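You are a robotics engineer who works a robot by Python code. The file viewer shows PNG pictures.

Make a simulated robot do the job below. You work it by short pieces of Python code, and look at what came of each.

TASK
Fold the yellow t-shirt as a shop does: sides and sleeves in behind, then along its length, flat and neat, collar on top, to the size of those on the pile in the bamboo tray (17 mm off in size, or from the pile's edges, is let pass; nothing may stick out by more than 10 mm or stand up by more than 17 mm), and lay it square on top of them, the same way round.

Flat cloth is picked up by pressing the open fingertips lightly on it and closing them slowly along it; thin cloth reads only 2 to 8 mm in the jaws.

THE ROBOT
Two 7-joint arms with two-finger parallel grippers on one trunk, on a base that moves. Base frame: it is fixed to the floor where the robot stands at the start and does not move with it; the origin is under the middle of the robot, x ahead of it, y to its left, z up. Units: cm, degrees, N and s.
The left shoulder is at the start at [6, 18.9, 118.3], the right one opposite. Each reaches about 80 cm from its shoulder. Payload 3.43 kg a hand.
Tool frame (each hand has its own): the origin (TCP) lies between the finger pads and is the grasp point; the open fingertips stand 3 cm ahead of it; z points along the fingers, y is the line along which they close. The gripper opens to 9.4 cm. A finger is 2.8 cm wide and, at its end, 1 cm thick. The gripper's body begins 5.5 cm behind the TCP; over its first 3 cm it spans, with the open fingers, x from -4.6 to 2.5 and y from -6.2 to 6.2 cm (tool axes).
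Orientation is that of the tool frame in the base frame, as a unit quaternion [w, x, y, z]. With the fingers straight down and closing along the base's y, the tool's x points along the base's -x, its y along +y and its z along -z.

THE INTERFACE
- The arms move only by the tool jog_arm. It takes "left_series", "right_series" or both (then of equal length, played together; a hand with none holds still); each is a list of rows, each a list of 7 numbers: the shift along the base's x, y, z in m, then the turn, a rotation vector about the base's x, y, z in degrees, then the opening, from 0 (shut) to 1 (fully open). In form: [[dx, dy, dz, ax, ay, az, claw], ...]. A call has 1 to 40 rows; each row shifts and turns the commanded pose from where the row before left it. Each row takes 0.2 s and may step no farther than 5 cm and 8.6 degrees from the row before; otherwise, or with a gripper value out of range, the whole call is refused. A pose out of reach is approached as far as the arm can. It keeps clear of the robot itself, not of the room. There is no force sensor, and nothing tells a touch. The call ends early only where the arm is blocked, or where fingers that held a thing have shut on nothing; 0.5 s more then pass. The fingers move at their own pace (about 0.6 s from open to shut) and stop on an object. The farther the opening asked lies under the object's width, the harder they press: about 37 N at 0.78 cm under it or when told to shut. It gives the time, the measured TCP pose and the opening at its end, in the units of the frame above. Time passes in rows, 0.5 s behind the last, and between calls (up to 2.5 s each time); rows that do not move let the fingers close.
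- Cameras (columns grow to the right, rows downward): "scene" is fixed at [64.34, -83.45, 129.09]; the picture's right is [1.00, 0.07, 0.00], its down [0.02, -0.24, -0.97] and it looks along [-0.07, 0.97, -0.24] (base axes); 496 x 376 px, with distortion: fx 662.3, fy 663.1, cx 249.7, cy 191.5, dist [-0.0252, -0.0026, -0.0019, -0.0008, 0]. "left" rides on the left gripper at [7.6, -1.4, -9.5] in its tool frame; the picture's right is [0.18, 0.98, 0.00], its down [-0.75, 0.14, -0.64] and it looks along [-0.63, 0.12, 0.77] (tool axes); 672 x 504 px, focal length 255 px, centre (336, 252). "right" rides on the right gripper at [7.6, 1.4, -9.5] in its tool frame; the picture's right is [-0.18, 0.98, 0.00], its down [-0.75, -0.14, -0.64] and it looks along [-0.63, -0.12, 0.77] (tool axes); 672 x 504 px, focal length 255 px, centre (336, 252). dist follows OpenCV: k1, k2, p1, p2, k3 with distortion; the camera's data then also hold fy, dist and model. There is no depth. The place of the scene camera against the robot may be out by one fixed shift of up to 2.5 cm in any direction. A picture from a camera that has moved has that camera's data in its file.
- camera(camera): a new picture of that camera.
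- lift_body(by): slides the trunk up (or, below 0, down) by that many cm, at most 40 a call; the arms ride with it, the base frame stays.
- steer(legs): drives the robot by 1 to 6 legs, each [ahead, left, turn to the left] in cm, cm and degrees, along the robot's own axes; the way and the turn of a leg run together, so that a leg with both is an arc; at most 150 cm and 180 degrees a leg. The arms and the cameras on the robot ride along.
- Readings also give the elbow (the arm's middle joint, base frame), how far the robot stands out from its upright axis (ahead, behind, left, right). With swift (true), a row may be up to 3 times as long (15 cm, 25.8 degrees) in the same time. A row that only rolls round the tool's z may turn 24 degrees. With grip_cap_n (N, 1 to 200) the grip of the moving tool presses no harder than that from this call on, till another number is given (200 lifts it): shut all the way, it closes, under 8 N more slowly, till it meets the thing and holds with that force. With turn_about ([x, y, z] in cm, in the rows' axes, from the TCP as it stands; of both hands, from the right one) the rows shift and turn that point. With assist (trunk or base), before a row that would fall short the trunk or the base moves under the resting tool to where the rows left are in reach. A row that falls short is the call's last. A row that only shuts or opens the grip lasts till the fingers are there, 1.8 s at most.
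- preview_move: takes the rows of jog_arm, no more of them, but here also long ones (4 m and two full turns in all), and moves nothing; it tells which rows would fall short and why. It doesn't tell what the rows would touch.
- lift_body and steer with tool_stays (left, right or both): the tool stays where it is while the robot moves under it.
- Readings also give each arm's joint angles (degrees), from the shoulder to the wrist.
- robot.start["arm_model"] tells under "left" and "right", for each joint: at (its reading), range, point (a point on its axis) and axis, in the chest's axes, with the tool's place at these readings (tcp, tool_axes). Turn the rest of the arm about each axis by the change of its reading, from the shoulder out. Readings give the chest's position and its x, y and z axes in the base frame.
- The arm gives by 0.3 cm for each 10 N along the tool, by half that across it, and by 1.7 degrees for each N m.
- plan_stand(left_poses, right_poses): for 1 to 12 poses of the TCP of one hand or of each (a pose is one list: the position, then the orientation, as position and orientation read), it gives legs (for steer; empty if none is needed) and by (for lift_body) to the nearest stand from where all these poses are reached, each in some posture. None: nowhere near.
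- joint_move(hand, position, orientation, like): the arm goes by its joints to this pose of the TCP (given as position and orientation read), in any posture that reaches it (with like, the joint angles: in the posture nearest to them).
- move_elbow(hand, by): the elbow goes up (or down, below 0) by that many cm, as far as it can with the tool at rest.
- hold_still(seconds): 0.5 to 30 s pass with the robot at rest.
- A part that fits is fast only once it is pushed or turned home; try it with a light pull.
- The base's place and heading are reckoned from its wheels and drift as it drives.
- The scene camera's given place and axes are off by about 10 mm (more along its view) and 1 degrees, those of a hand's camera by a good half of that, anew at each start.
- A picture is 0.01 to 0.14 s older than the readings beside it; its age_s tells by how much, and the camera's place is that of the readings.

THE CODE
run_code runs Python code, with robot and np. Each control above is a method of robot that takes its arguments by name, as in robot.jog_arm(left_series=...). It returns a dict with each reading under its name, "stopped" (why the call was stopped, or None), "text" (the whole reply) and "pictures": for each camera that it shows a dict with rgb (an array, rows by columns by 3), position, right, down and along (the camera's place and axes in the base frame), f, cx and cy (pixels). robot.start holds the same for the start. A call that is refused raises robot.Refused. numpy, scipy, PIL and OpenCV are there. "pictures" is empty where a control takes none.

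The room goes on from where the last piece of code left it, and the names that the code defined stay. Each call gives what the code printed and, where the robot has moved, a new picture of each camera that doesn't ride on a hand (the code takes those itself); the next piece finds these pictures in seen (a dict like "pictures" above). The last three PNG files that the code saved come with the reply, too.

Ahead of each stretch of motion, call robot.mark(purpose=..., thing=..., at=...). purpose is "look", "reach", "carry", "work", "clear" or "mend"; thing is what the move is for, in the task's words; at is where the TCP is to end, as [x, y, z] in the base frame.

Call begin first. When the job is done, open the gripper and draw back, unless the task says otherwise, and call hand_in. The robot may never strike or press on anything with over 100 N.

Request:
begin()

```text
The code runs in /workdir/runs/start0.
t: 0.0
left_position: [29.2, 29.28, 109.5]
left_orientation: [0.0, 0.0, 1.0, -0.002]
left_gripper_width: 9.41
left_joint angles: [24.1, -8.0, 22.8, 124.9, 0.2, 40.4, -24.3]
left_elbow: [10.7, 21.0, 148.51]
right_position: [35.07, 3.04, 113.9]
right_orientation: [0.002, -0.001, 1.0, 0.003]
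right_gripper_width: 9.41
right_joint angles: [-36.9, 11.2, 10.1, 104.2, 0.1, 54.1, 36.8]
right_elbow: [15.71, -11.6, 147.41]
trunk travel left (down, up): [-75.5, 23.5]
robot x, y, heading: [0.24, 0.15, 0.3]
stands out: [40.0, 23.0, 36.0, 28.0]
chest position: [0.09, 0.08, 118.22]
chest axes: [[1.0, 0.0, -0.0007], [0.0, 1.0, -0.0008], [0.0007, 0.0008, 1.0]]
at 0 s; pictures: scene
```

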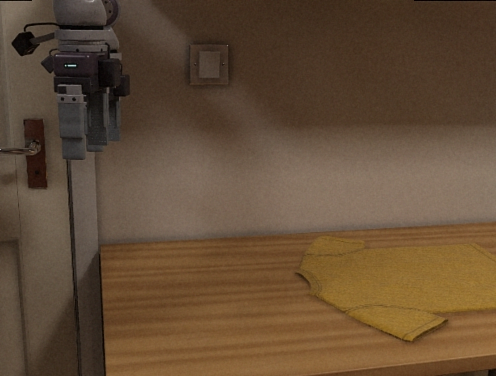

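```python
from PIL import Image
import cv2, json
print({k:v for k,v in robot.start.items() if k not in ('pictures',)})
def save(p,name,s=1):
    im=Image.fromarray(p['rgb'])
    if s!=1: im=im.resize((int(im.width*s),int(im.height*s)),Image.LANCZOS)
    im.save(name)
P={}
for c in ['scene','left','right']:
    r=robot.camera(camera=c)
    p=r['pictures'][c]; P[c]=p
    print(c,{k:v for k,v in p.items() if k!='rgb'})
    save(p,c+'.png',2 if c=='scene' else 1.5)
```

```text
{'stopped': None, 'text': 't: 0.0\nleft_position: [29.2, 29.28, 109.5]\nleft_orientation: [0.0, 0.0, 1.0, -0.002]\nleft_gripper_width: 9.41\nleft_joint angles: [24.1, -8.0, 22.8, 124.9, 0.2, 40.4, -24.3]\nleft_elbow: [10.7, 21.0, 148.51]\nright_position: [35.07, 3.04, 113.9]\nright_orientation: [0.002, -0.001, 1.0, 0.003]\nright_gripper_width: 9.41\nright_joint angles: [-36.9, 11.2, 10.1, 104.2, 0.1, 54.1, 36.8]\nright_elbow: [15.71, -11.6, 147.41]\ntrunk travel left (down, up): [-75.5, 23.5]\nrobot x, y, heading: [0.24, 0.15, 0.3]\nstands out: [40.0, 23.0, 36.0, 28.0]\nchest position: [0.09, 0.08, 118.22]\nchest axes: [[1.0, 0.0, -0.0007], [0.0, 1.0, -0.0008], [0.0007, 0.0008, 1.0]]', 't': 0.0, 'left_position': [29.2, 29.28, 109.5], 'left_orientation': [0.0, 0.0, 1.0, -0.002], 'left_gripper_width': 9.41, 'left_joint angles': [24.1, -8.0, 22.8, 124.9, 0.2, 40.4, -24.3], 'left_elbow': [10.7, 21.0, 148.51], 'right_position': [35.07, 3.04, 113.9], 'right_orientation': [0.002, -0.001, 1.0, 0.003], 'right_gripper_width': 9.41, 'right_joint angles': [-36.9, 11.2, 10.1, 104.2, 0.1, 54.1, 36.8], 'right_elbow': [15.71, -11.6, 147.41], 'trunk travel left (down, up)': [-75.5, 23.5], 'robot x, y, heading': [0.24, 0.15, 0.3], 'stands out': [40.0, 23.0, 36.0, 28.0], 'chest position': [0.09, 0.08, 118.22], 'chest axes':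 [[1.0, 0.0, -0.0007], [0.0, 1.0, -0.0008], [0.0007, 0.0008, 1.0]], 'arm_model': {'left': {'at': [24.09, -8.04, 22.79, 124.92, 0.17, 40.36, -24.26], 'range': [[-129.0, 129.0], [-18.0, 155.0], [-26.0, 95.0], [2.0, 147.0], [-164.0, 164.0], [-115.0, 55.0], [-172.0, 172.0]], 'point': [[5.92, 18.8, -9.94], [5.91, 18.79, 0.06], [3.88, 17.87, 15.78], [10.62, 20.88, 30.25], [18.15, 24.25, 25.91], [29.02, 29.12, 11.9], [29.03, 29.11, 4.9]], 'axis': [[-0.0007, -0.0008, 1.0], [-0.4081, 0.9129, 0.0004], [-0.4081, 0.9129, 0.0004], [-0.4081, 0.9129, 0.0004], [-0.5913, -0.2647, 0.7618], [-0.4101, 0.912, -0.0015], [-0.0009, 0.0012, 1.0]], 'slides': [False, False, False, False, False, False, False], 'tcp': [29.04, 29.09, -8.6], 'tool_axes': [[-1.0, 0.0008, -0.0009], [0.0008, 1.0, -0.0012], [0.0009, -0.0012, -1.0]]}, 'right': {'at': [-36.94, 11.23, 10.13, 104.17, 0.1, 54.08, 36.83], 'range': [[-129.0, 129.0], [-18.0, 155.0], [-26.0, 95.0], [2.0, 147.0], [-164.0, 164.0], [-115.0, 55.0], [-172.0, 172.0]], 'point': [[5.92, -18.97, -9.97], [5.91, -18.97, 0.03], [8.37, -17.13, 15.61], [15.57, -11.72, 29.14], [22.81, -6.28, 26.94], [34.78, 2.73, 16.27], [34.82, 2.77, 9.27]], 'axis': [[0.0007, 0.0008, -1.0], [-0.601, 0.7993, 0.0002], [-0.601, 0.7993, 0.0002], [-0.601, 0.7993, 0.0002], [0.6509, 0.4895, -0.5802], [-0.6001, 0.7999, 0.0017], [0.0054, 0.0061, -1.0]], 'slides': [False, False, False, False, False, False, False], 'tcp': [34.89, 2.85, -4.23], 'tool_axes': [[-1.0, -0.0009, -0.0054], [-0.0009, 1.0, 0.0061], [0.0054, 0.0061, -1.0]]}}}
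scene {'position': array([ 64.34, -83.45, 129.09]), 'right': array([0.9975, 0.0712, 0.    ]), 'down': array([ 0.0174, -0.2443, -0.9696]), 'along': array([-0.069 ,  0.9671, -0.2449]), 'f': 662.3, 'cx': 249.7, 'cy': 191.5, 'fy': 663.1, 'dist': array([-0.0252, -0.0026, -0.0019, -0.0008,  0.    ]), 'model': 'radial', 'age_s': 0.097}
left {'position': array([ 21.57,  27.86, 118.93]), 'right': array([-0.1826,  0.9832, -0.0018]), 'down': array([0.7534, 0.1411, 0.6423]), 'along': array([ 0.6317,  0.116 , -0.7665]), 'f': 254.8, 'cx': 336.0, 'cy': 252.0, 'age_s': 0.032}
right {'position': array([ 27.4 ,   4.34, 123.28]), 'right': array([0.1837, 0.983 , 0.0064]), 'down': array([ 0.7505, -0.1444,  0.6449]), 'along': array([ 0.6348, -0.1136, -0.7643]), 'f': 254.8, 'cx': 336.0, 'cy': 252.0, 'age_s': 0.042}
at 0 s; pictures: scene.png, left.png, right.png
```

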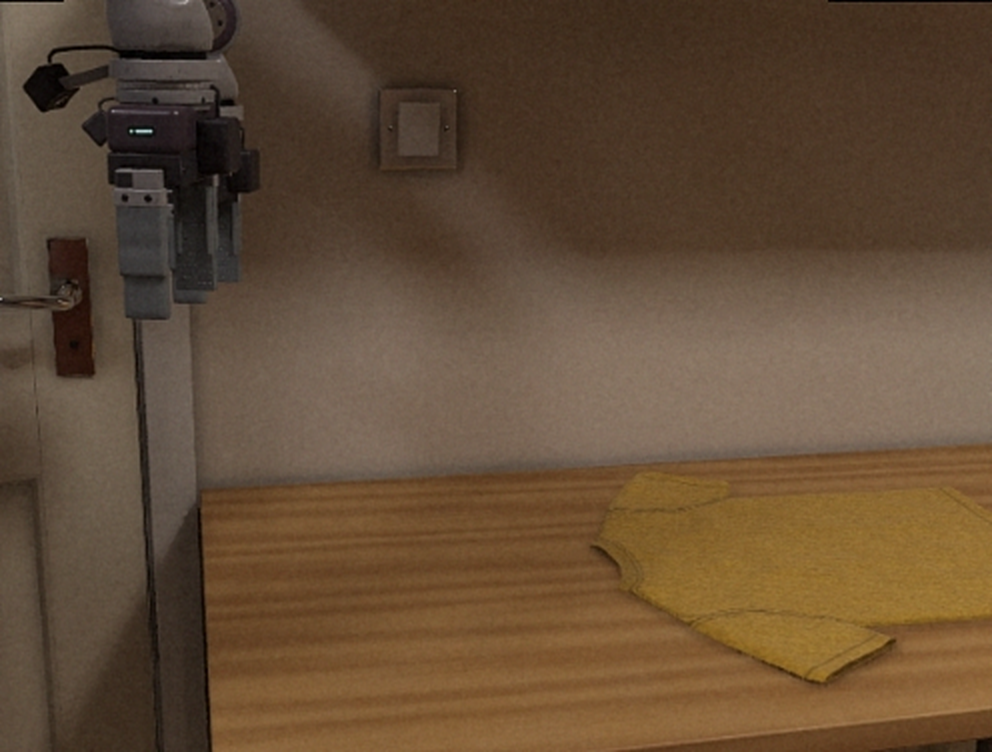

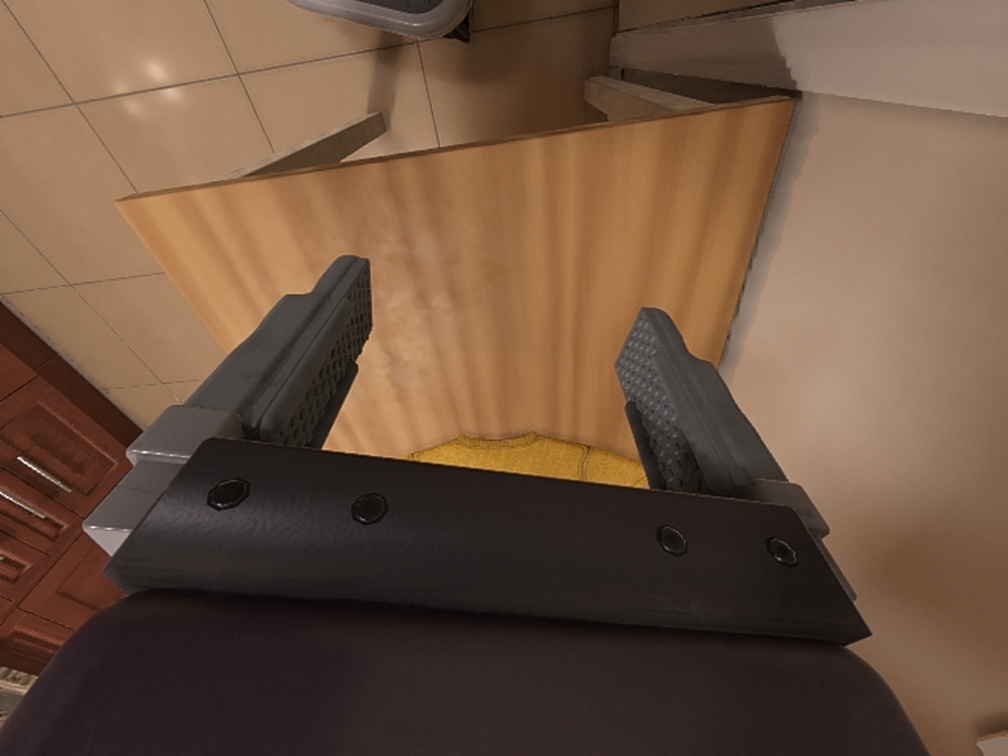

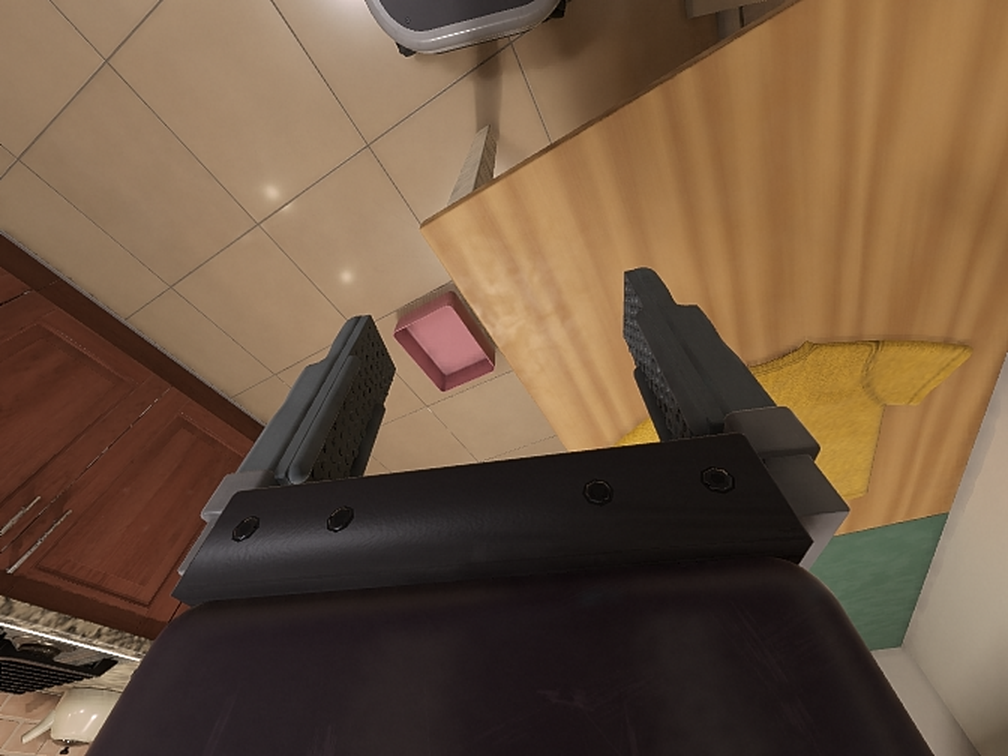

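```python
def ray(p,u,v):
    fx=p['f']; fy=p.get('fy',fx)
    if 'dist' in p:
        K=np.array([[fx,0,p['cx']],[0,fy,p['cy']],[0,0,1]])
        x,y=cv2.undistortPoints(np.array([[[u,v]]],float),K,np.array(p['dist']))[0,0]
    else: x,y=(u-p['cx'])/fx,(v-p['cy'])/fy
    d=x*np.array(p['right'])+y*np.array(p['down'])+np.array(p['along'])
    return np.array(p['position'],float),d/np.linalg.norm(d)
def onz(p,u,v,z):
    o,d=ray(p,u,v); return o+d*(z-o[2])/d[2]
def tri(*obs):
    A=np.zeros((3,3));b=np.zeros(3);R=[ray(*o) for o in obs]
    for o,d in R:
        M=np.eye(3)-np.outer(d,d);A+=M;b+=M@o
    x=np.linalg.solve(A,b)
    return x.round(2),[round(float(np.linalg.norm(np.cross(x-o,d))),2) for o,d in R]
def proj(p,X):
    X=np.asarray(X,float); d=X-np.array(p['position'])
    x=d@np.array(p['right']);y=d@np.array(p['down']);z=d@np.array(p['along'])
    x=x/z;y=y/z
    if 'dist' in p:
        k1,k2,p1,p2,k3=p['dist'];r2=x*x+y*y;k=1+k1*r2+k2*r2*r2
        x,y=x*k+2*p1*x*y+p2*(r2+2*x*x),y*k+p1*(r2+2*y*y)+2*p2*x*y
    return np.stack([p['f']*x+p['cx'],p.get('fy',p['f'])*y+p['cy']],-1)
print(tri((P['left'],116/1.5,201/1.5),(P['right'],420/1.5,225/1.5)))
print(tri((P['left'],797/1.5,97/1.5),(P['scene'],201/2,493/2)))
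print('collar L',tri((P['left'],534/1.5,432/1.5),(P['right'],808/1.5,341/1.5),(P['scene'],592/2,545/2)))
print('sleeve',tri((P['right'],971/1.5,347/1.5),(P['scene'],640/2,473/2)))
print('sleeve',tri((P['right'],916/1.5,404/1.5),(P['scene'],728/2,483/2)))
print('hem',tri((P['right'],865/1.5,494/1.5),(P['scene'],950/2,487/2)))
```

```text
(array([39.51, -7.4 , 79.37]), [0.49, 0.49])
(array([20.75, 51.46, 81.57]), [1.15, 1.15])
collar L (array([64.23, 40.26, 80.44]), [0.98, 0.33, 1.0])
sleeve (array([69.84, 62.48, 81.16]), [0.65, 0.65])
sleeve (array([79.82, 59.79, 81.36]), [0.32, 0.32])
hem (array([105.31,  62.32,  80.93]), [0.04, 0.04])
at 0 s; pictures: none, as the robot has not moved
```

```python
def ortho(p,z,x0,x1,y0,y1,s=4,grid=10,ang=0,org=(0,0)):
    # image: right = local x, up = local y
    xs=np.arange(x0,x1,1/s);ys=np.arange(y1,y0,-1/s)
    X,Y=np.meshgrid(xs,ys)
    c,sn=np.cos(np.radians(ang)),np.sin(np.radians(ang))
    W=np.stack([org[0]+c*X-sn*Y,org[1]+sn*X+c*Y,np.full_like(X,z)],-1)
    uv=proj(p,W).astype(np.float32)
    dep=(W-np.array(p['position']))@np.array(p['along'])
    uv[dep<1]=-10
    im=cv2.remap(p['rgb'],uv[...,0],uv[...,1],cv2.INTER_CUBIC)
    im=np.ascontiguousarray(im)
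    if grid:
        ov=im.copy()
        for x in np.arange(np.ceil(x0/grid)*grid,x1,grid):
            u=int(round((x-x0)*s));cv2.line(ov,(u,0),(u,im.shape[0]),(0,255,255),1);cv2.putText(im,'%g'%x,(u+2,12),0,0.4,(255,255,255),1);cv2.putText(ov,'%g'%x,(u+2,12),0,0.4,(255,255,255),1)
        for y in np.arange(np.ceil(y0/grid)*grid,y1,grid):
            v=int(round((y1-y)*s));cv2.line(ov,(0,v),(im.shape[1],v),(0,255,255),1);cv2.putText(im,'%g'%y,(2,v-2),0,0.4,(255,255,255),1);cv2.putText(ov,'%g'%y,(2,v-2),0,0.4,(255,255,255),1)
        im=cv2.addWeighted(im,0.75,ov,0.25,0)
    return im
Image.fromarray(ortho(P['right'],80.5,-20,240,-80,140,4,20)).save('o1.png')
Image.fromarray(ortho(P['scene'],80.5,10,130,-20,80,8,10)).save('o2.png')
Image.fromarray(ortho(P['right'],0,-60,260,-200,140,3,20)).save('o3.png')
```

```text
at 0 s; pictures: o1.png, o2.png, o3.png
```

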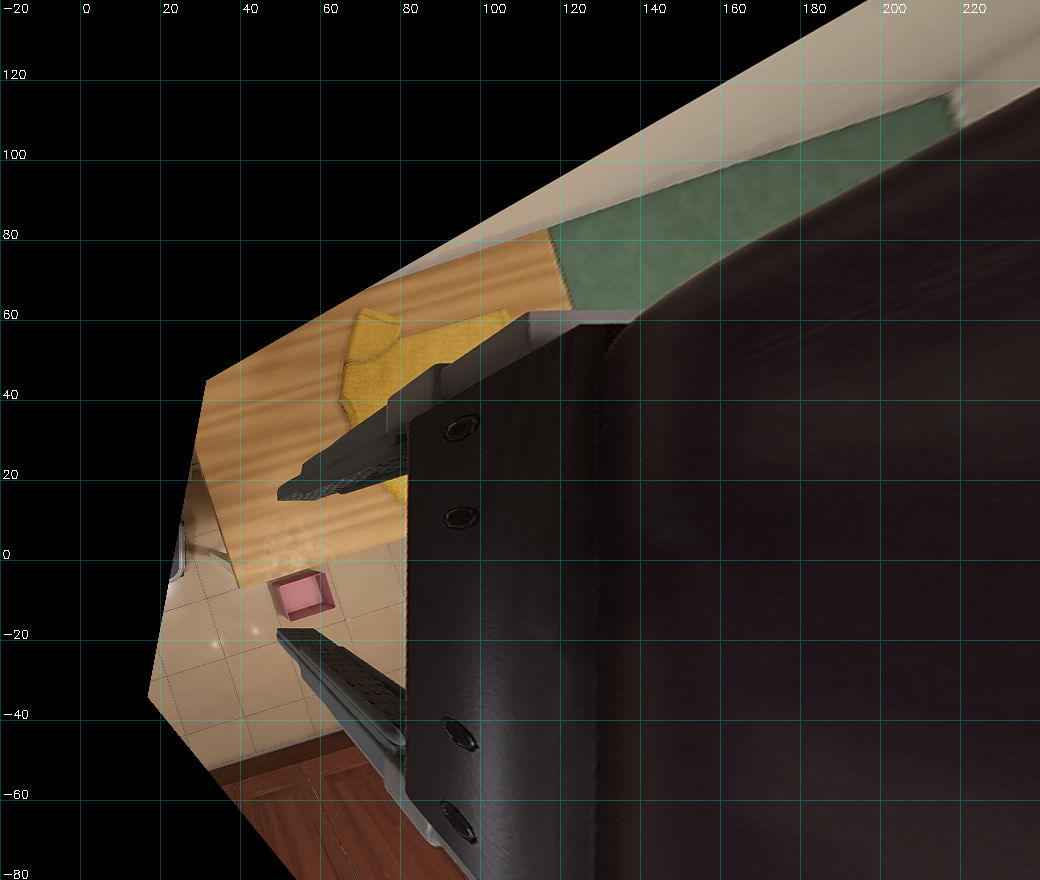

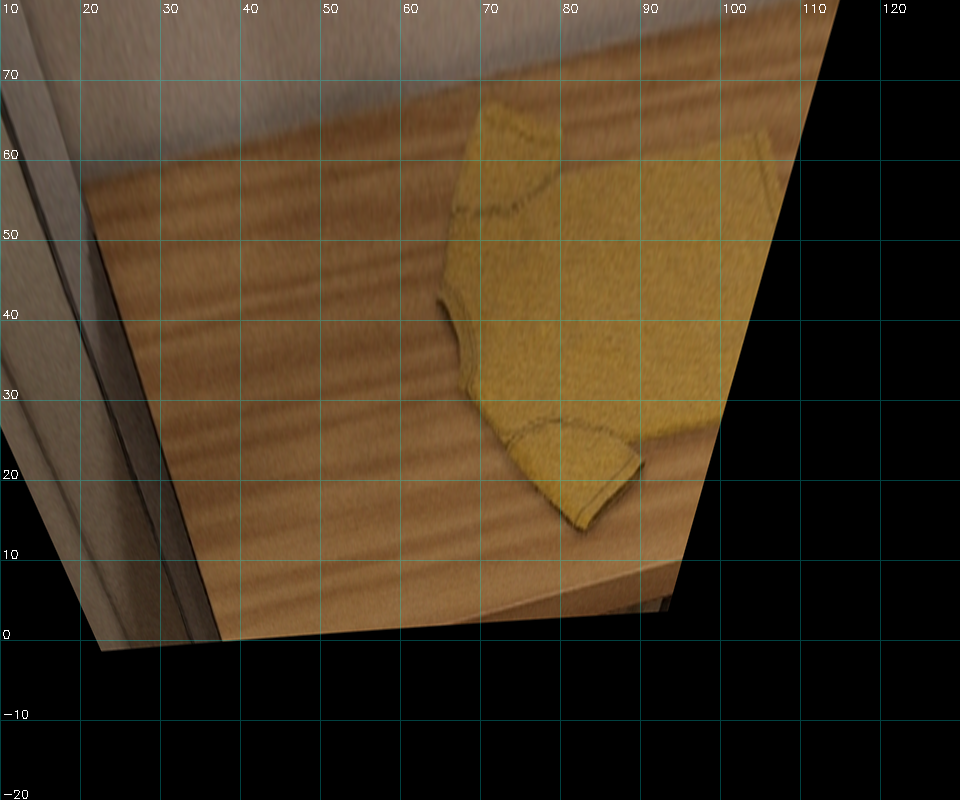

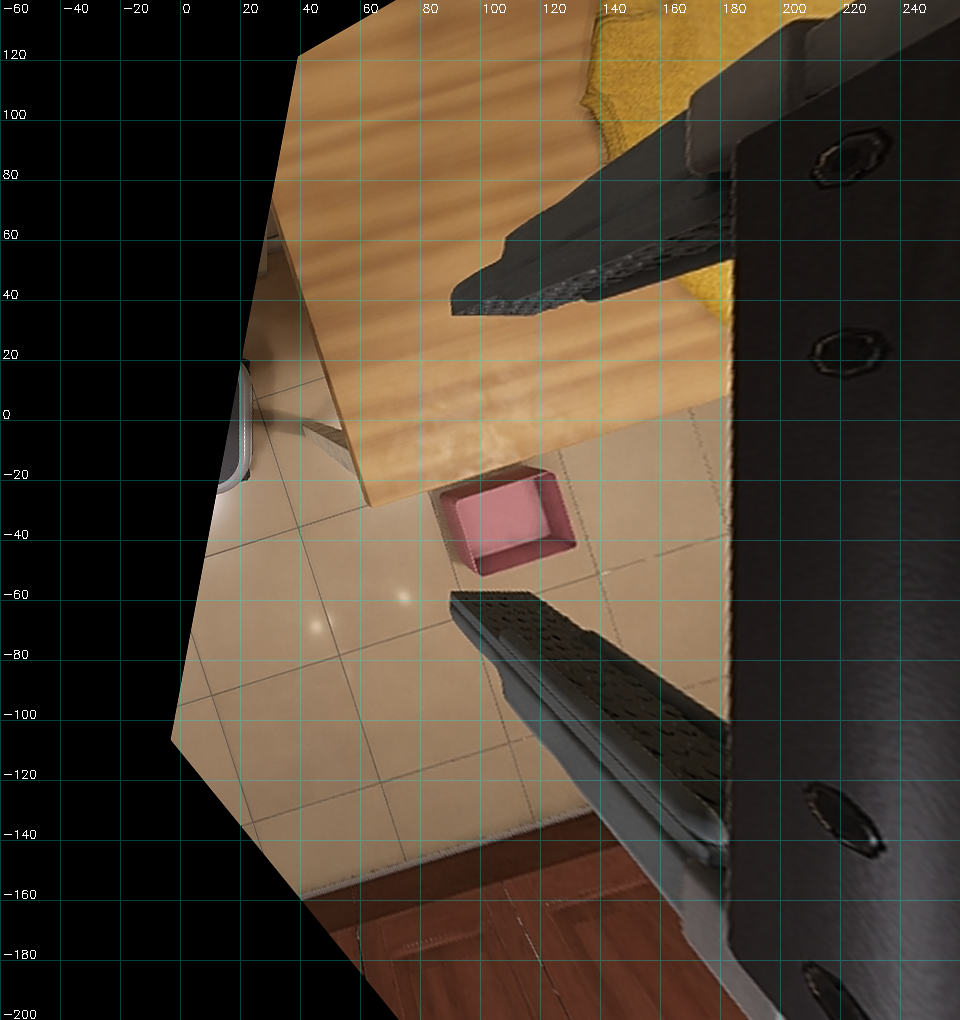

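```python
from scipy.spatial.transform import Rotation as Rot
def st(r):
    global S
    S=r
    print({k:r[k] for k in r if k in('t','stopped','left_position','left_orientation','left_gripper_width','right_position','right_orientation','right_gripper_width','robot x, y, heading','chest position')})
    return r
def cam(c,s=1.5,name=None):
    p=robot.camera(camera=c)['pictures'][c]; P[c]=p; HIST.append((c,p))
    im=Image.fromarray(p['rgb'])
    if c!='scene': im=im.rotate(180)
    im=im.resize((int(im.width*s),int(im.height*s)),Image.LANCZOS); im.save(name or c+'.png')
    return p
HIST=[(k,v) for k,v in P.items()]
rows=[[0.05/6,0,0.10/6,0,-35/6,0,1]]*6
print(robot.preview_move(right_series=rows)['text'])
robot.mark(purpose='look',thing='bamboo tray',at=[40,3,124])
r=st(robot.jog_arm(right_series=rows))
cam('right',2)
```

```text
every row is in reach
{'stopped': None, 't': 2.3, 'left_position': [29.17, 29.25, 109.53], 'left_orientation': [-0.001, 0.0, 1.0, -0.002], 'left_gripper_width': 9.41, 'right_position': [39.94, 2.93, 123.93], 'right_orientation': [0.302, -0.002, 0.953, 0.003], 'right_gripper_width': 9.41, 'robot x, y, heading': [0.24, 0.15, 0.3], 'chest position': [0.06, 0.07, 118.22]}
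at 2 s; pictures: scene, right.png
```

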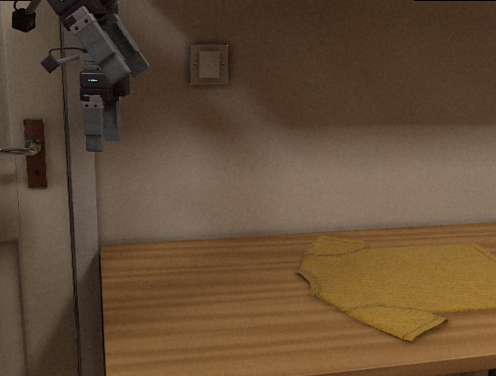

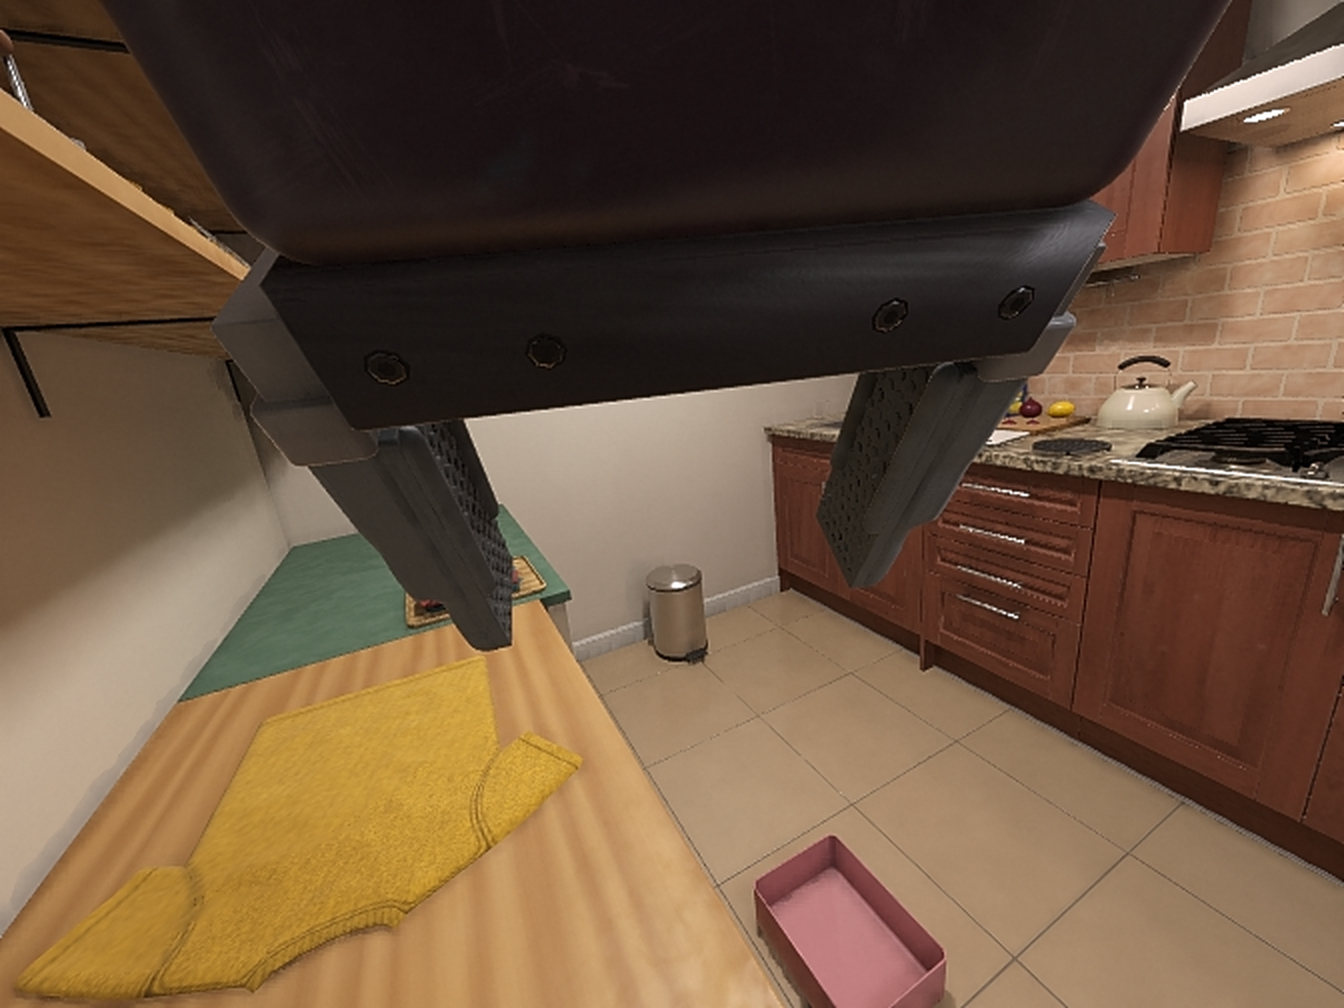

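```python
p=P['right'];print(p['position'],p['along'])
Image.fromarray(ortho(p,80.5,40,220,-20,120,6,10)).save('o1.png')
Image.fromarray(ortho(p,0,40,320,-160,120,3.5,20)).save('o3.png')
def ur(u,v,s): return 671-(u/s-0.5*(1-1/s)),503-(v/s-0.5*(1-1/s))
p0=HIST[2][1]
a=Image.fromarray(p0['rgb']).crop((240,175,350,280)).resize((660,630),Image.LANCZOS)
b=Image.fromarray(p['rgb']).crop((190,0,300,105)).resize((660,630),Image.LANCZOS)
c=Image.new('RGB',(1320,630));c.paste(a,(0,0));c.paste(b,(660,0));c.save('tub.png')
```

```text
[ 28.22   4.21 127.24] [ 0.958  -0.1116 -0.2642]
at 2 s; pictures: o1.png, o3.png, tub.png
```

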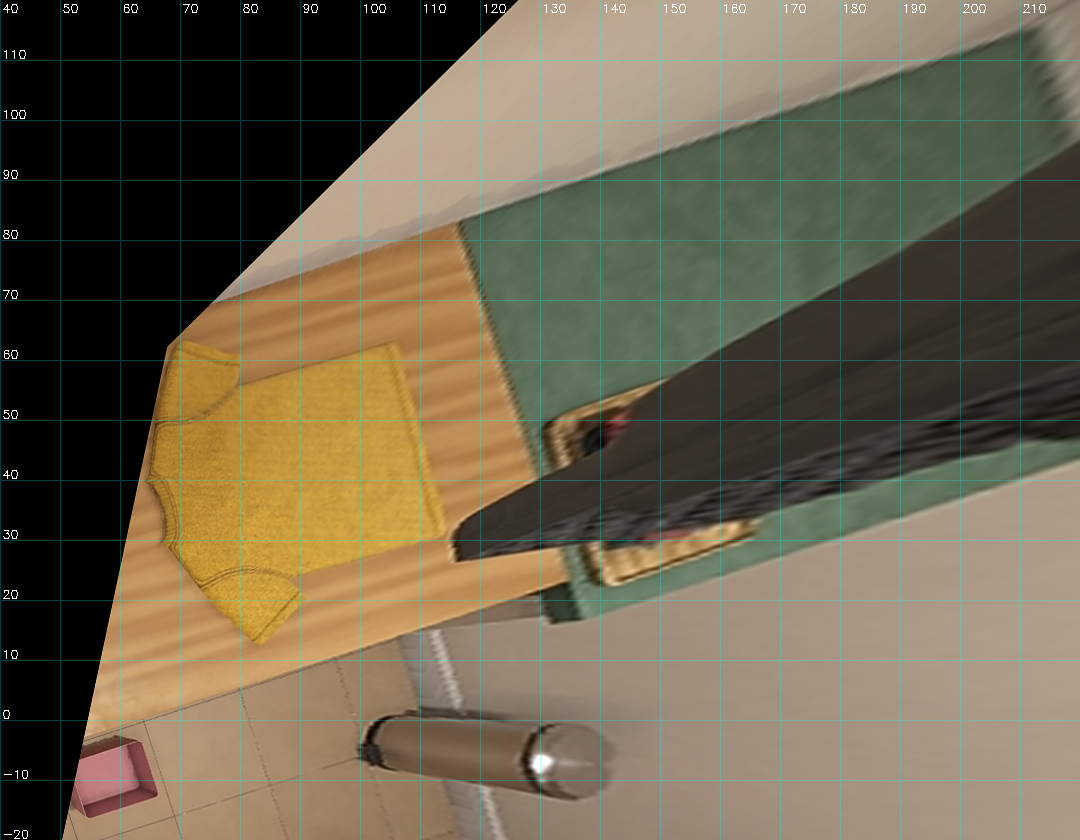

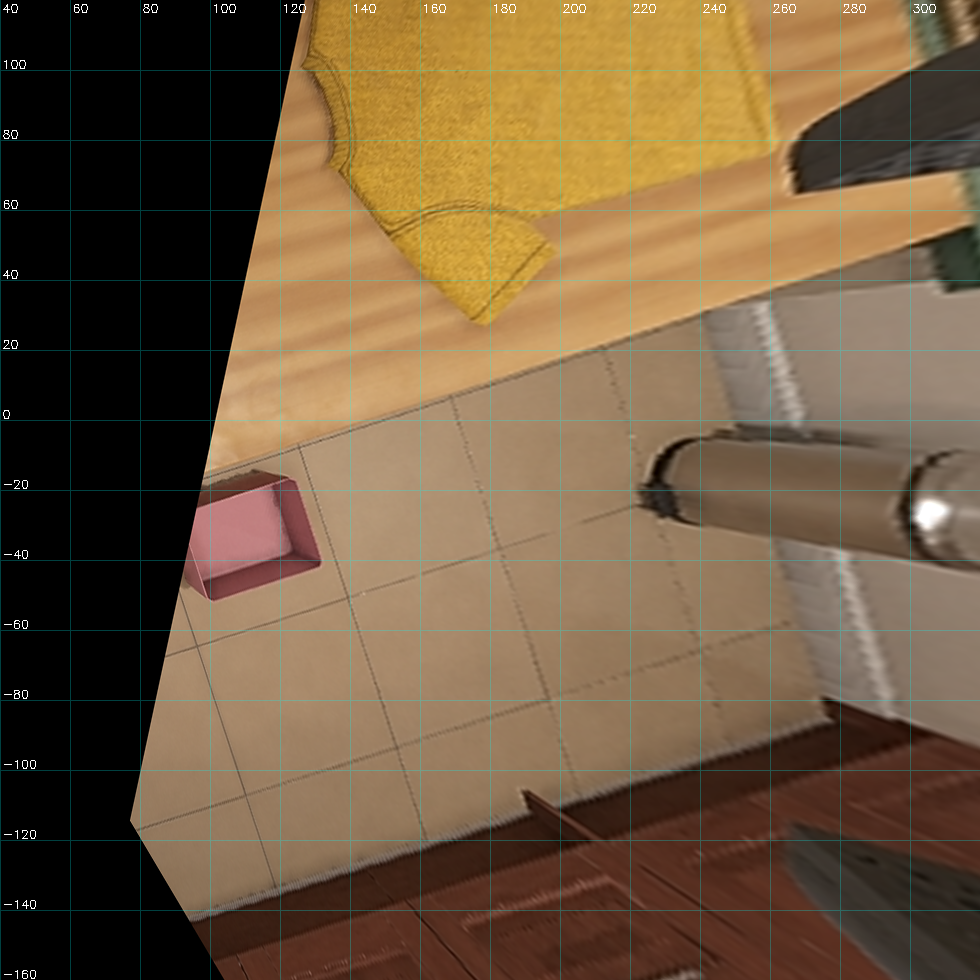

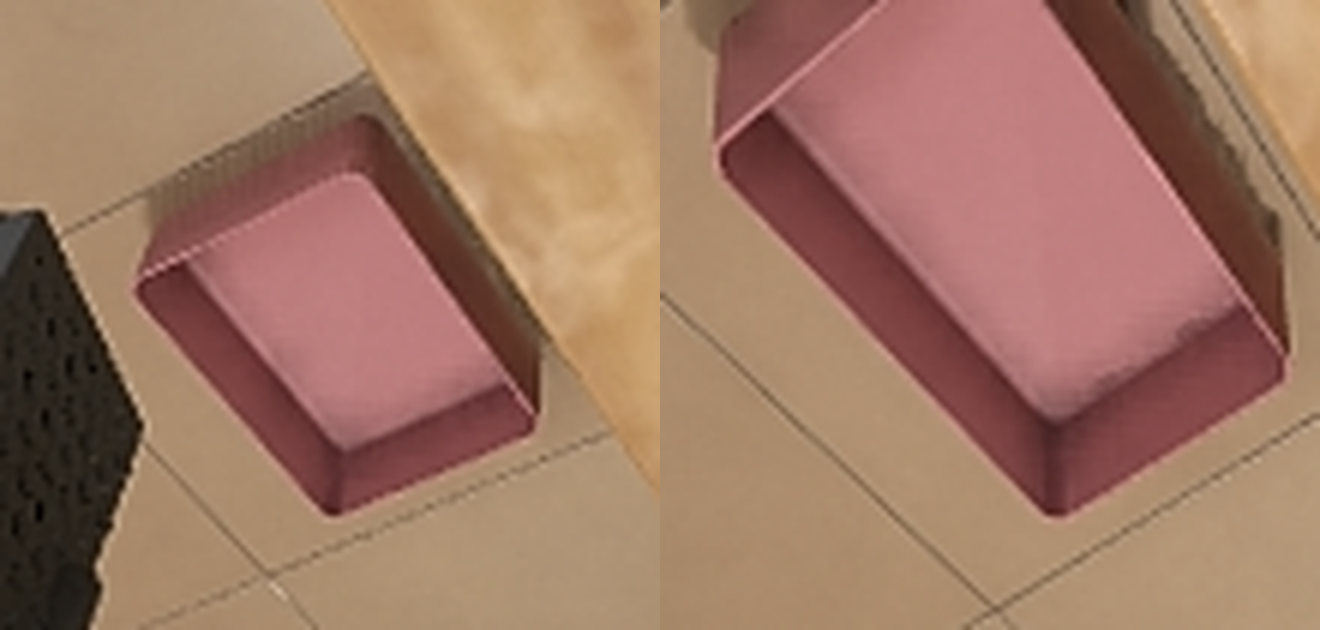

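```python
TA=17.3; TO=np.array([39.5,-7.2])
def Rz(a): a=np.radians(a); return np.array([[np.cos(a),-np.sin(a)],[np.sin(a),np.cos(a)]])
def toT(X):
    X=np.asarray(X,float); Y=X.copy(); Y[...,:2]=(X[...,:2]-TO)@Rz(TA); return Y
def toW(X):
    X=np.asarray(X,float); Y=X.copy(); Y[...,:2]=X[...,:2]@Rz(TA).T+TO; return Y
def oT(p,z,u0,u1,v0,v1,s=8,grid=10): return ortho(p,z,u0,u1,v0,v1,s,grid,TA,TO)
pl=HIST[1][1]; pr=HIST[2][1]
a=oT(pl,0,-50,50,-40,80,6); b=oT(pr,0,-50,90,-70,50,6)
Image.fromarray(np.hstack([a,b])).save('o1.png')
a=oT(pl,80.5,-10,60,-10,80,8); b=oT(pr,80.5,-10,110,-10,80,8)
Image.fromarray(np.hstack([a,b])).save('o2.png')
cam('left',2)
```

```text
at 2 s; pictures: o1.png, o2.png, left.png
```

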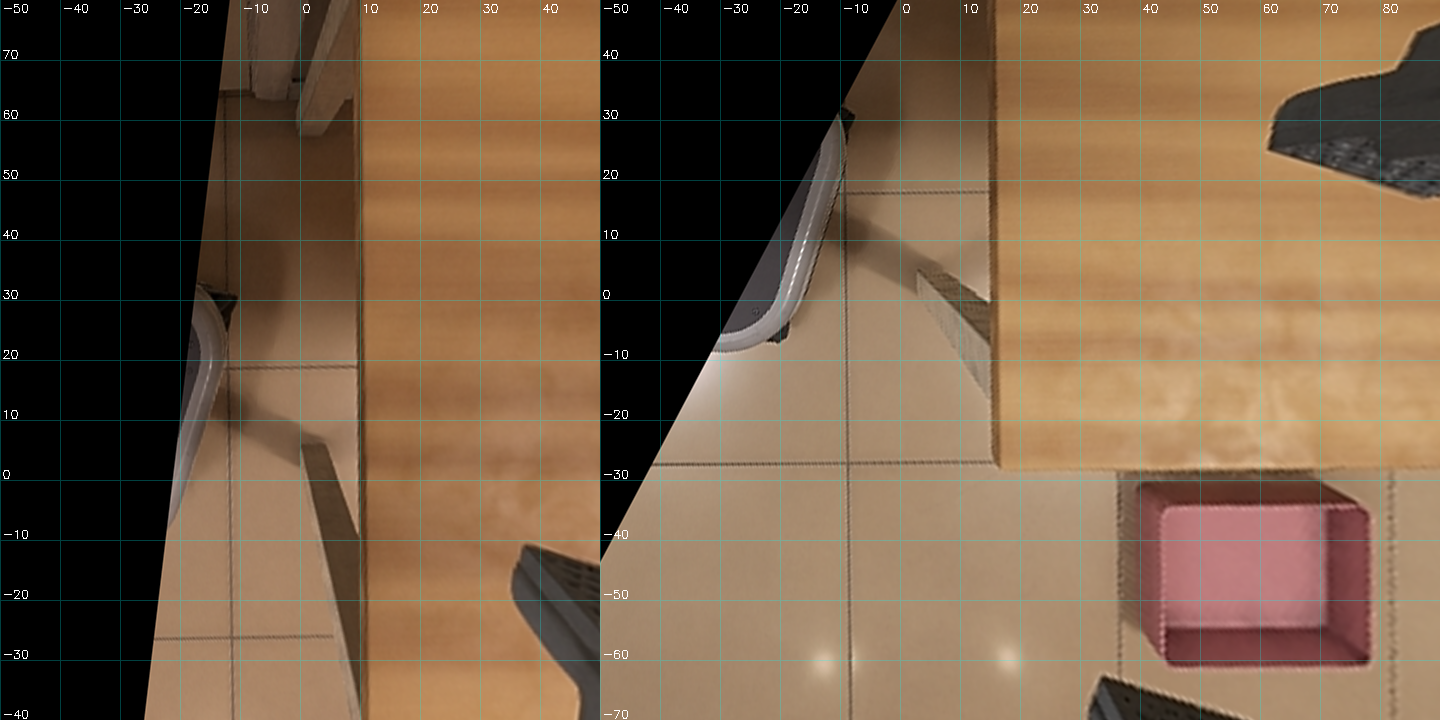

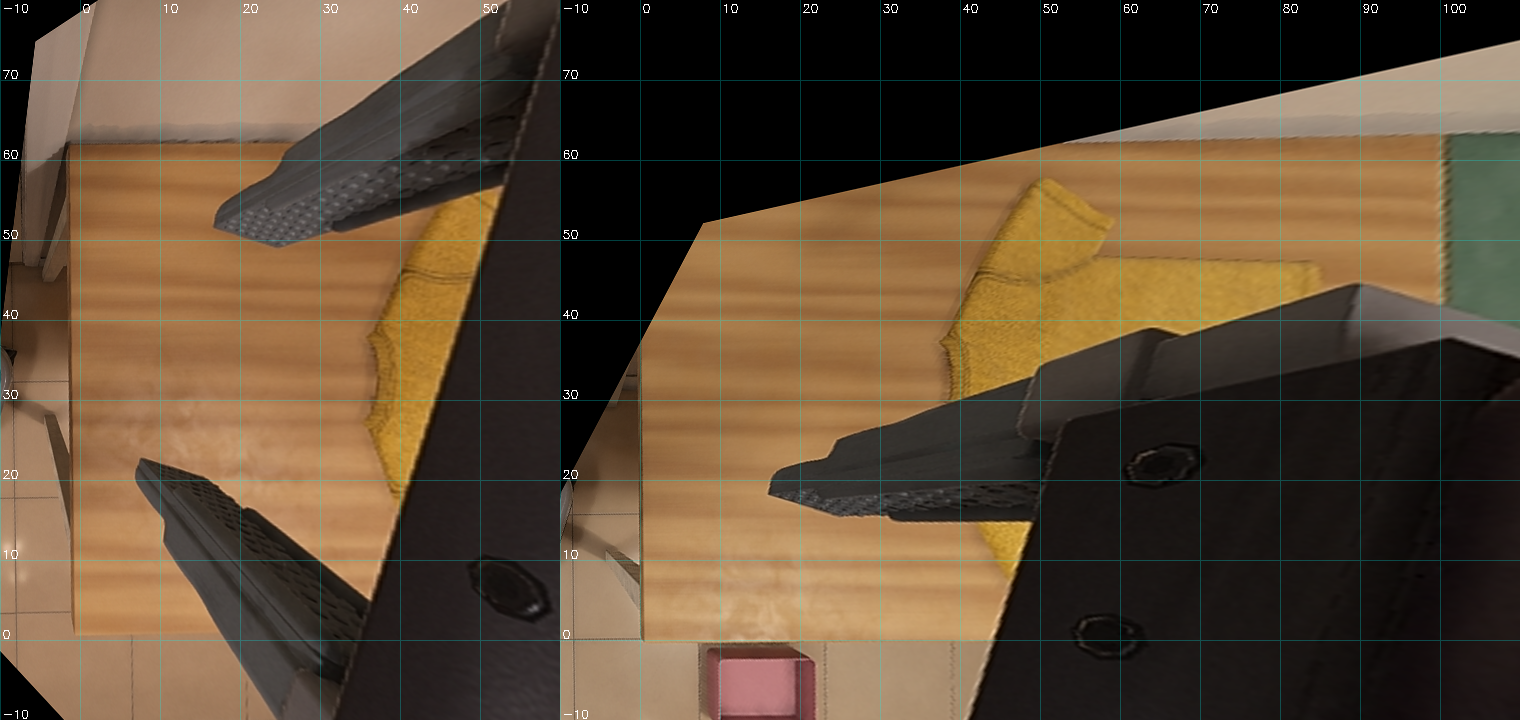

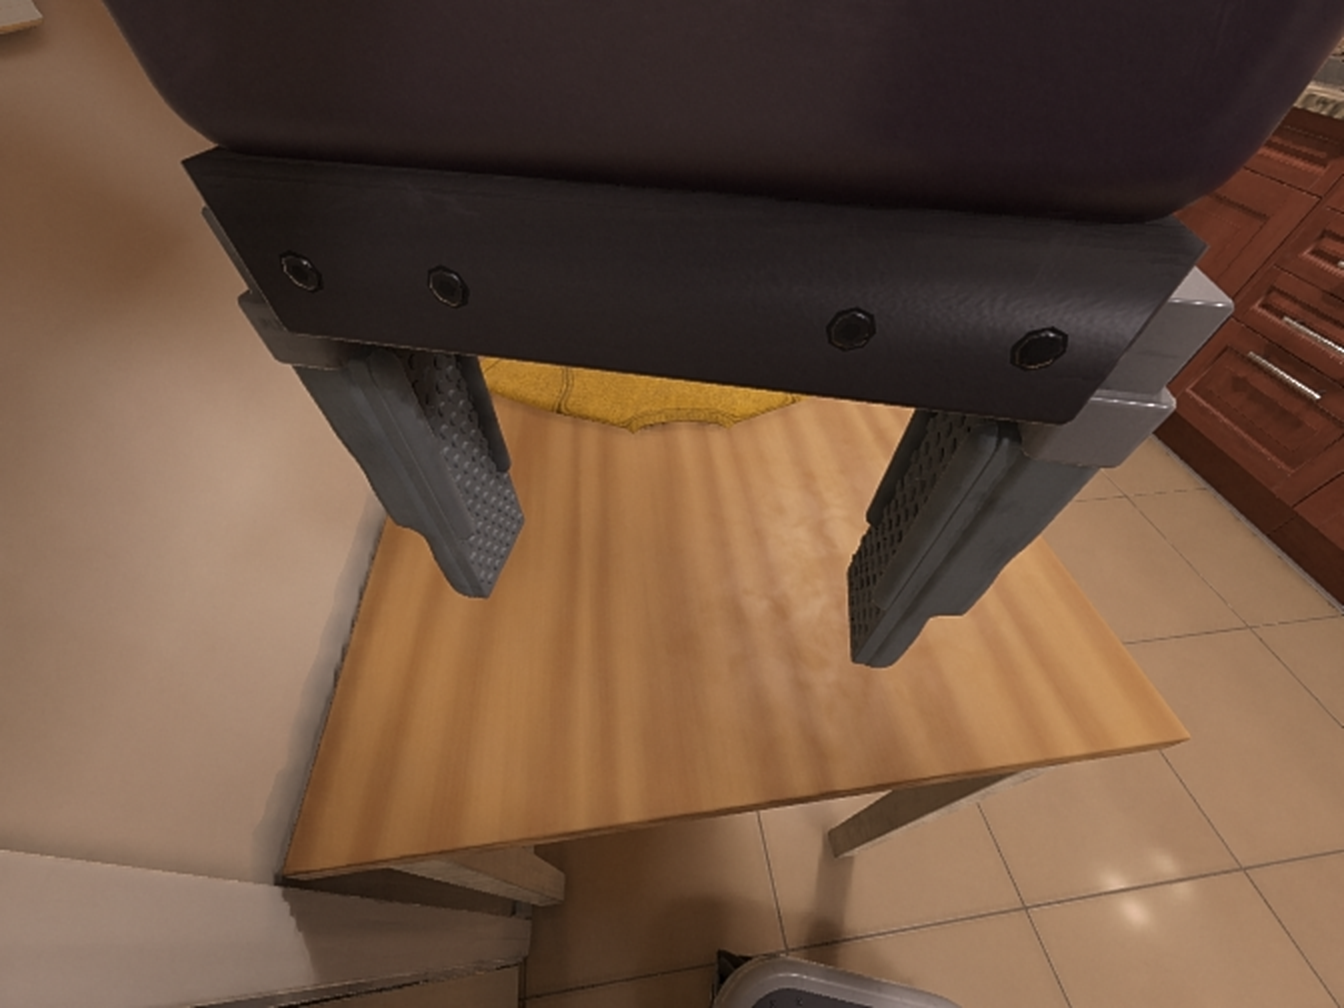

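```python
p=P['right']
def rayT(p,u,v):
    o,d=ray(p,u,v); return toT(o), np.r_[d[:2]@Rz(TA),d[2]]
def onplaneT(p,u,v,ax,val):
    o,d=rayT(p,u,v); return (o+d*(val-o[ax])/d[ax]).round(1)
for uv in [(5,330),(45,415),(230,365),(100,345)]:
    print(uv,onplaneT(p,*ur(*uv,2),1,63.5))
zs=onplaneT(p,*ur(100,345,2),1,63.5)[2]
for uv in [(0,135),(240,282)]:
    print(uv,onplaneT(p,*ur(*uv,2),2,zs))
Image.fromarray(oT(p,80.5,30,140,-10,70,12,5)).save('o1.png')
Image.fromarray(oT(seen['scene'],80.5,-5,85,-5,70,12,5)).save('o2.png')
```

```text
(5, 330) [ 97.9  63.5 141.5]
(45, 415) [ 98.5  63.5 129.9]
(230, 365) [190.2  63.5 140.9]
(100, 345) [121.1  63.5 141.3]
(0, 135) [ 31.6  29.8 141.3]
(240, 282) [ 69.2  30.  141.3]
at 2 s; pictures: o1.png, o2.png
```

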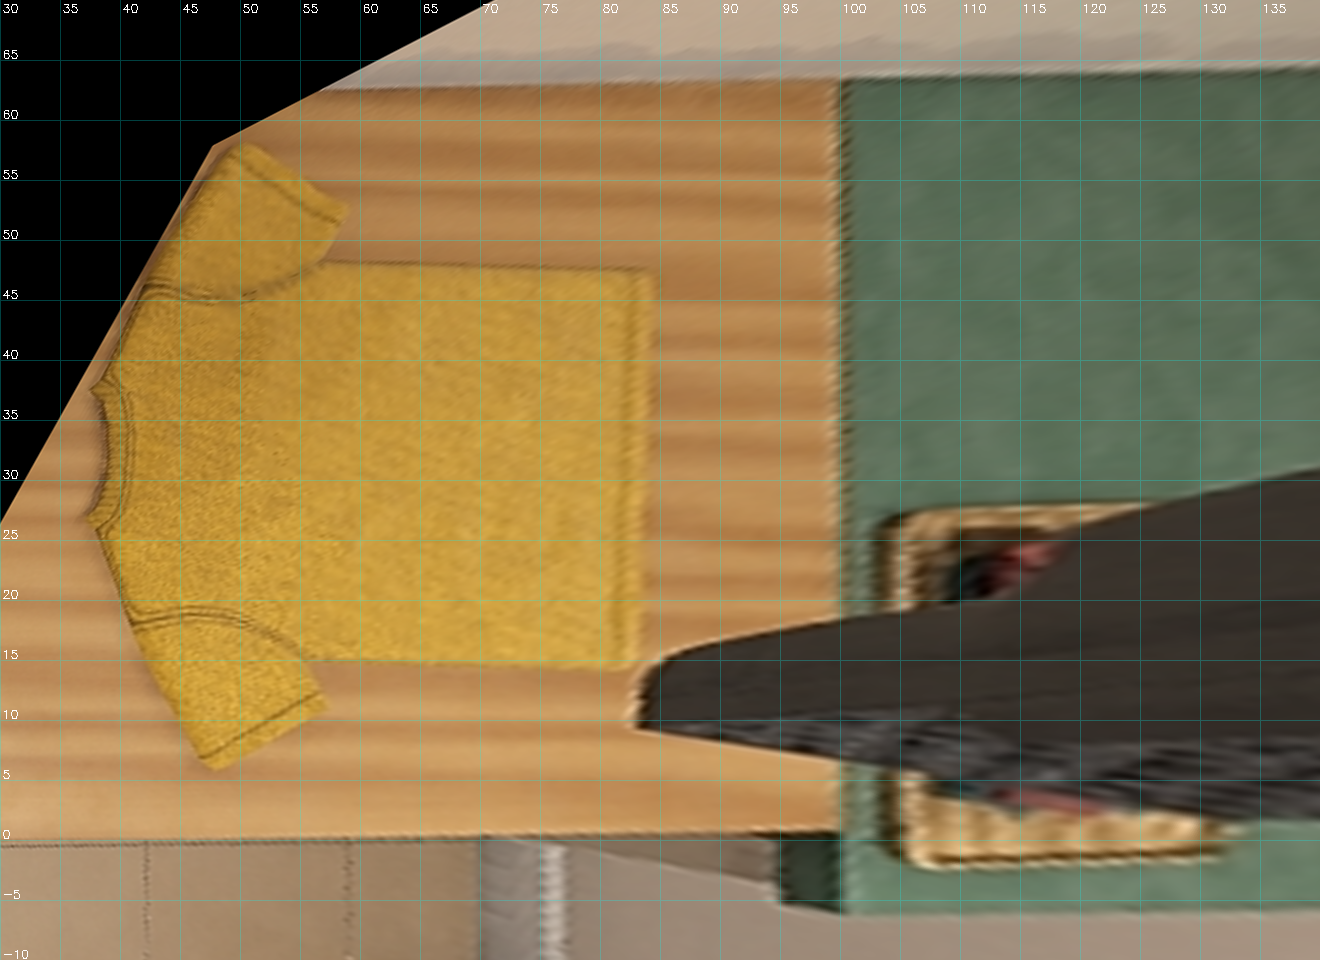

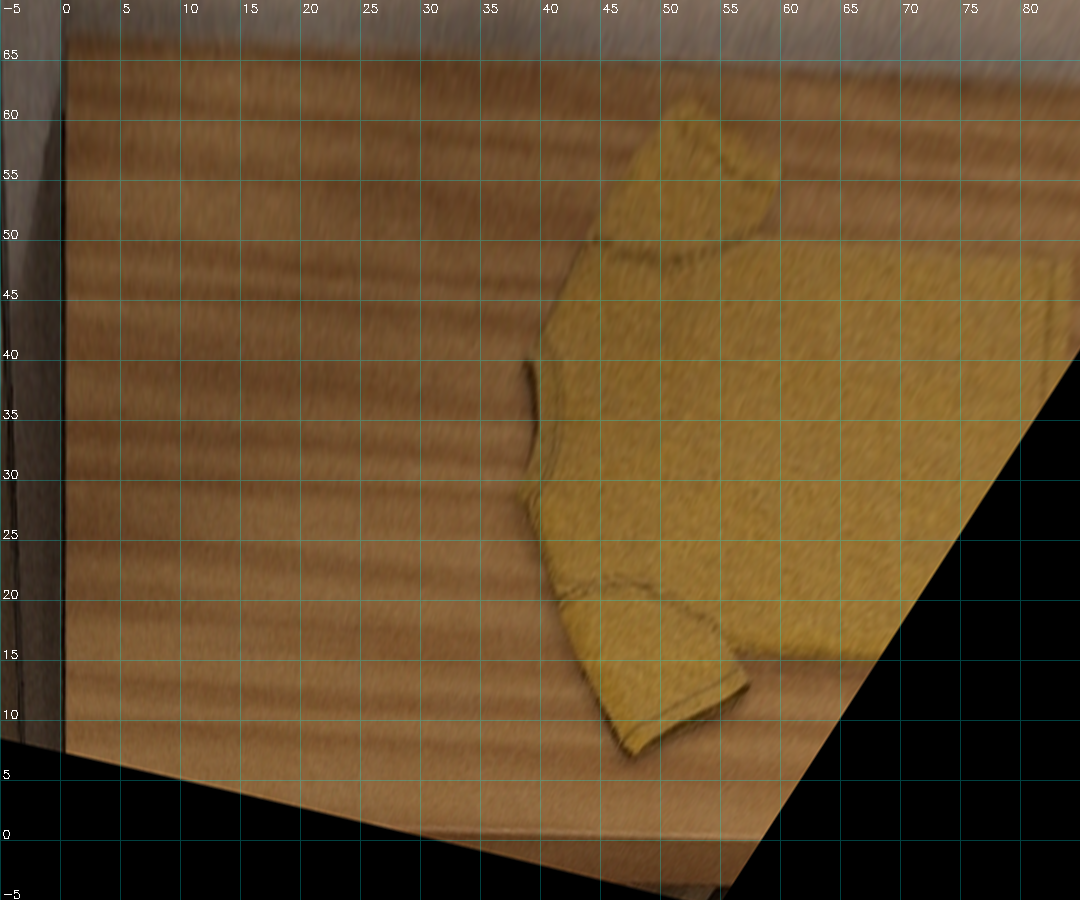

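```python
from scipy.spatial.transform import Slerp
from scipy.interpolate import PchipInterpolator
TA=18.0; TO=np.array([39.3,-7.3])
R0=Rot.from_quat([0,1,0,0])
def q2R(q): return Rot.from_quat([q[1],q[2],q[3],q[0]])
def R2q(R): x,y,z,w=R.as_quat(); return [w,x,y,z]
def oriW(yaw,pdir=0,tilt=0):
    # yaw about vertical, then fingers point toward heading pdir by tilt (world angles)
    ax=np.array([np.sin(np.radians(pdir)),-np.cos(np.radians(pdir)),0])
    return Rot.from_rotvec(ax*np.radians(tilt))*Rot.from_euler('z',yaw,degrees=True)*R0
def ori(yaw,pdir=0,tilt=0): return oriW(yaw+TA,pdir+TA,tilt)
CMD={}
def sync(r=None):
    r=r or S
    for h in('left','right'):
        op=CMD[h][2] if h in CMD else 1.0
        CMD[h]=(np.array(r[h+'_position'],float),q2R(r[h+'_orientation']),op)
def path(h,wps,ns):
    # wps: list of (posW,R,open); ns rows per segment
    K=[CMD[h]]+list(wps); t=np.r_[0,np.cumsum(ns)]; tt=np.arange(0,t[-1]+1)
    pos=PchipInterpolator(t,np.array([k[0] for k in K]))(tt) if len(K)>2 else np.array([K[0][0]+(K[1][0]-K[0][0])*s for s in (0.5*(tt/t[-1])+0.5*(0.5-0.5*np.cos(np.pi*tt/t[-1])))])
    Rs=Slerp(t,Rot.concatenate([k[1] for k in K]))(tt)
    op=np.interp(tt,t,[k[2] for k in K])
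    return [[*((pos[i+1]-pos[i])/100),*np.degrees((Rs[i+1]*Rs[i].inv()).as_rotvec()),float(np.clip(op[i+1],0,1))] for i in range(len(tt)-1)]
def go(L=None,R=None,ns=None,dry=False,**kw):
    a={}
    if L is not None:a['left_series']=[[float(x) for x in r] for r in path('left',L,ns)]
    if R is not None:a['right_series']=[[float(x) for x in r] for r in path('right',R,ns)]
    for k,v in a.items():
        v=np.array(v); ms=np.linalg.norm(v[:,:3],axis=1).max()*100; mr=np.linalg.norm(v[:,3:6],axis=1).max()
        if ms>5 or mr>8.6: print('STEP',k,ms,mr)
    pv=robot.preview_move(**a)['text']
    if dry or 'every row is in reach' not in pv:
        print('preview:',pv); return None
    r=robot.jog_arm(**a,**kw); 
    global S; S=r
    if L is not None: CMD['left']=L[-1]
    if R is not None: CMD['right']=R[-1]
    rep()
    if r['stopped']: print('STOPPED',r['stopped'],r['text']); sync()
    return r
def tip(pos,R): return np.asarray(pos)+R.apply([0,0,3.0])
def rep():
    for h in('left','right'):
        p=np.array(S[h+'_position']);R=q2R(S[h+'_orientation'])
        print(h,'tipT',toT(tip(p,R)).round(2),'err',(p-CMD[h][0]).round(2),np.degrees((R*CMD[h][1].inv()).as_rotvec()).round(1),'w',S[h+'_gripper_width'],'J',S[h+'_joint angles'],'elb',toT(S[h+'_elbow']).round(0))
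def wp(u,v,z,R,op):  # fingertip centre in table frame
    return (toW([u,v,z])-R.apply([0,0,3.0]),R,op)
def baseT():
    x,y,h=S['robot x, y, heading']; return toT([x,y]).round(1),round(h-TA,1)
def leg(u,v,hd,frm=None):
    x,y,h=frm or S['robot x, y, heading']; d=(toW([u,v])-[x,y])@Rz(h); return [float(d[0]),float(d[1]),float(hd+TA-h)]
sync()
robot.mark(purpose='reach',thing='yellow t-shirt',at=list(toW([15,40,98]).round(1)))
go(L=[(np.array([34,14,112.]),oriW(0,0,15),1)],R=[(np.array([38,-10,118.]),oriW(0,0,30),1)],ns=[7])
st(robot.lift_body(by=-12)); sync()
print(baseT(),leg(-20,28,0))
```

```text
left tipT [  2.22  21.59 109.1 ] err [-0.05 -0.09 -0.01] [ 0.2 -0.3  0. ] w 9.41 J [-12.7, -12.8, 21.1, 129.1, -7.6, 28.0, 18.9] elb [-22.  34. 149.]
right tipT [ -0.55  -2.62 115.45] err [0.08 0.03 0.04] [ 0.1 -0.1 -0.1] w 9.41 J [-22.2, -13.5, 14.7, 127.2, -26.0, 25.6, 43.3] elb [-35.  -1. 150.]
{'stopped': None, 't': 6.8, 'left_position': [33.96, 13.92, 100.07], 'left_orientation': [0.133, 0.0, 0.991, 0.002], 'left_gripper_width': 9.41, 'right_position': [38.0, -9.93, 106.11], 'right_orientation': [0.26, 0.001, 0.966, 0.001], 'right_gripper_width': 9.41, 'robot x, y, heading': [0.24, 0.15, 0.3], 'chest position': [0.03, 0.01, 106.62]}
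(array([-34.8,  19.2]), -17.7) [11.454301313654959, 12.939445632092028, 17.7]
at 7 s; pictures: scene
```

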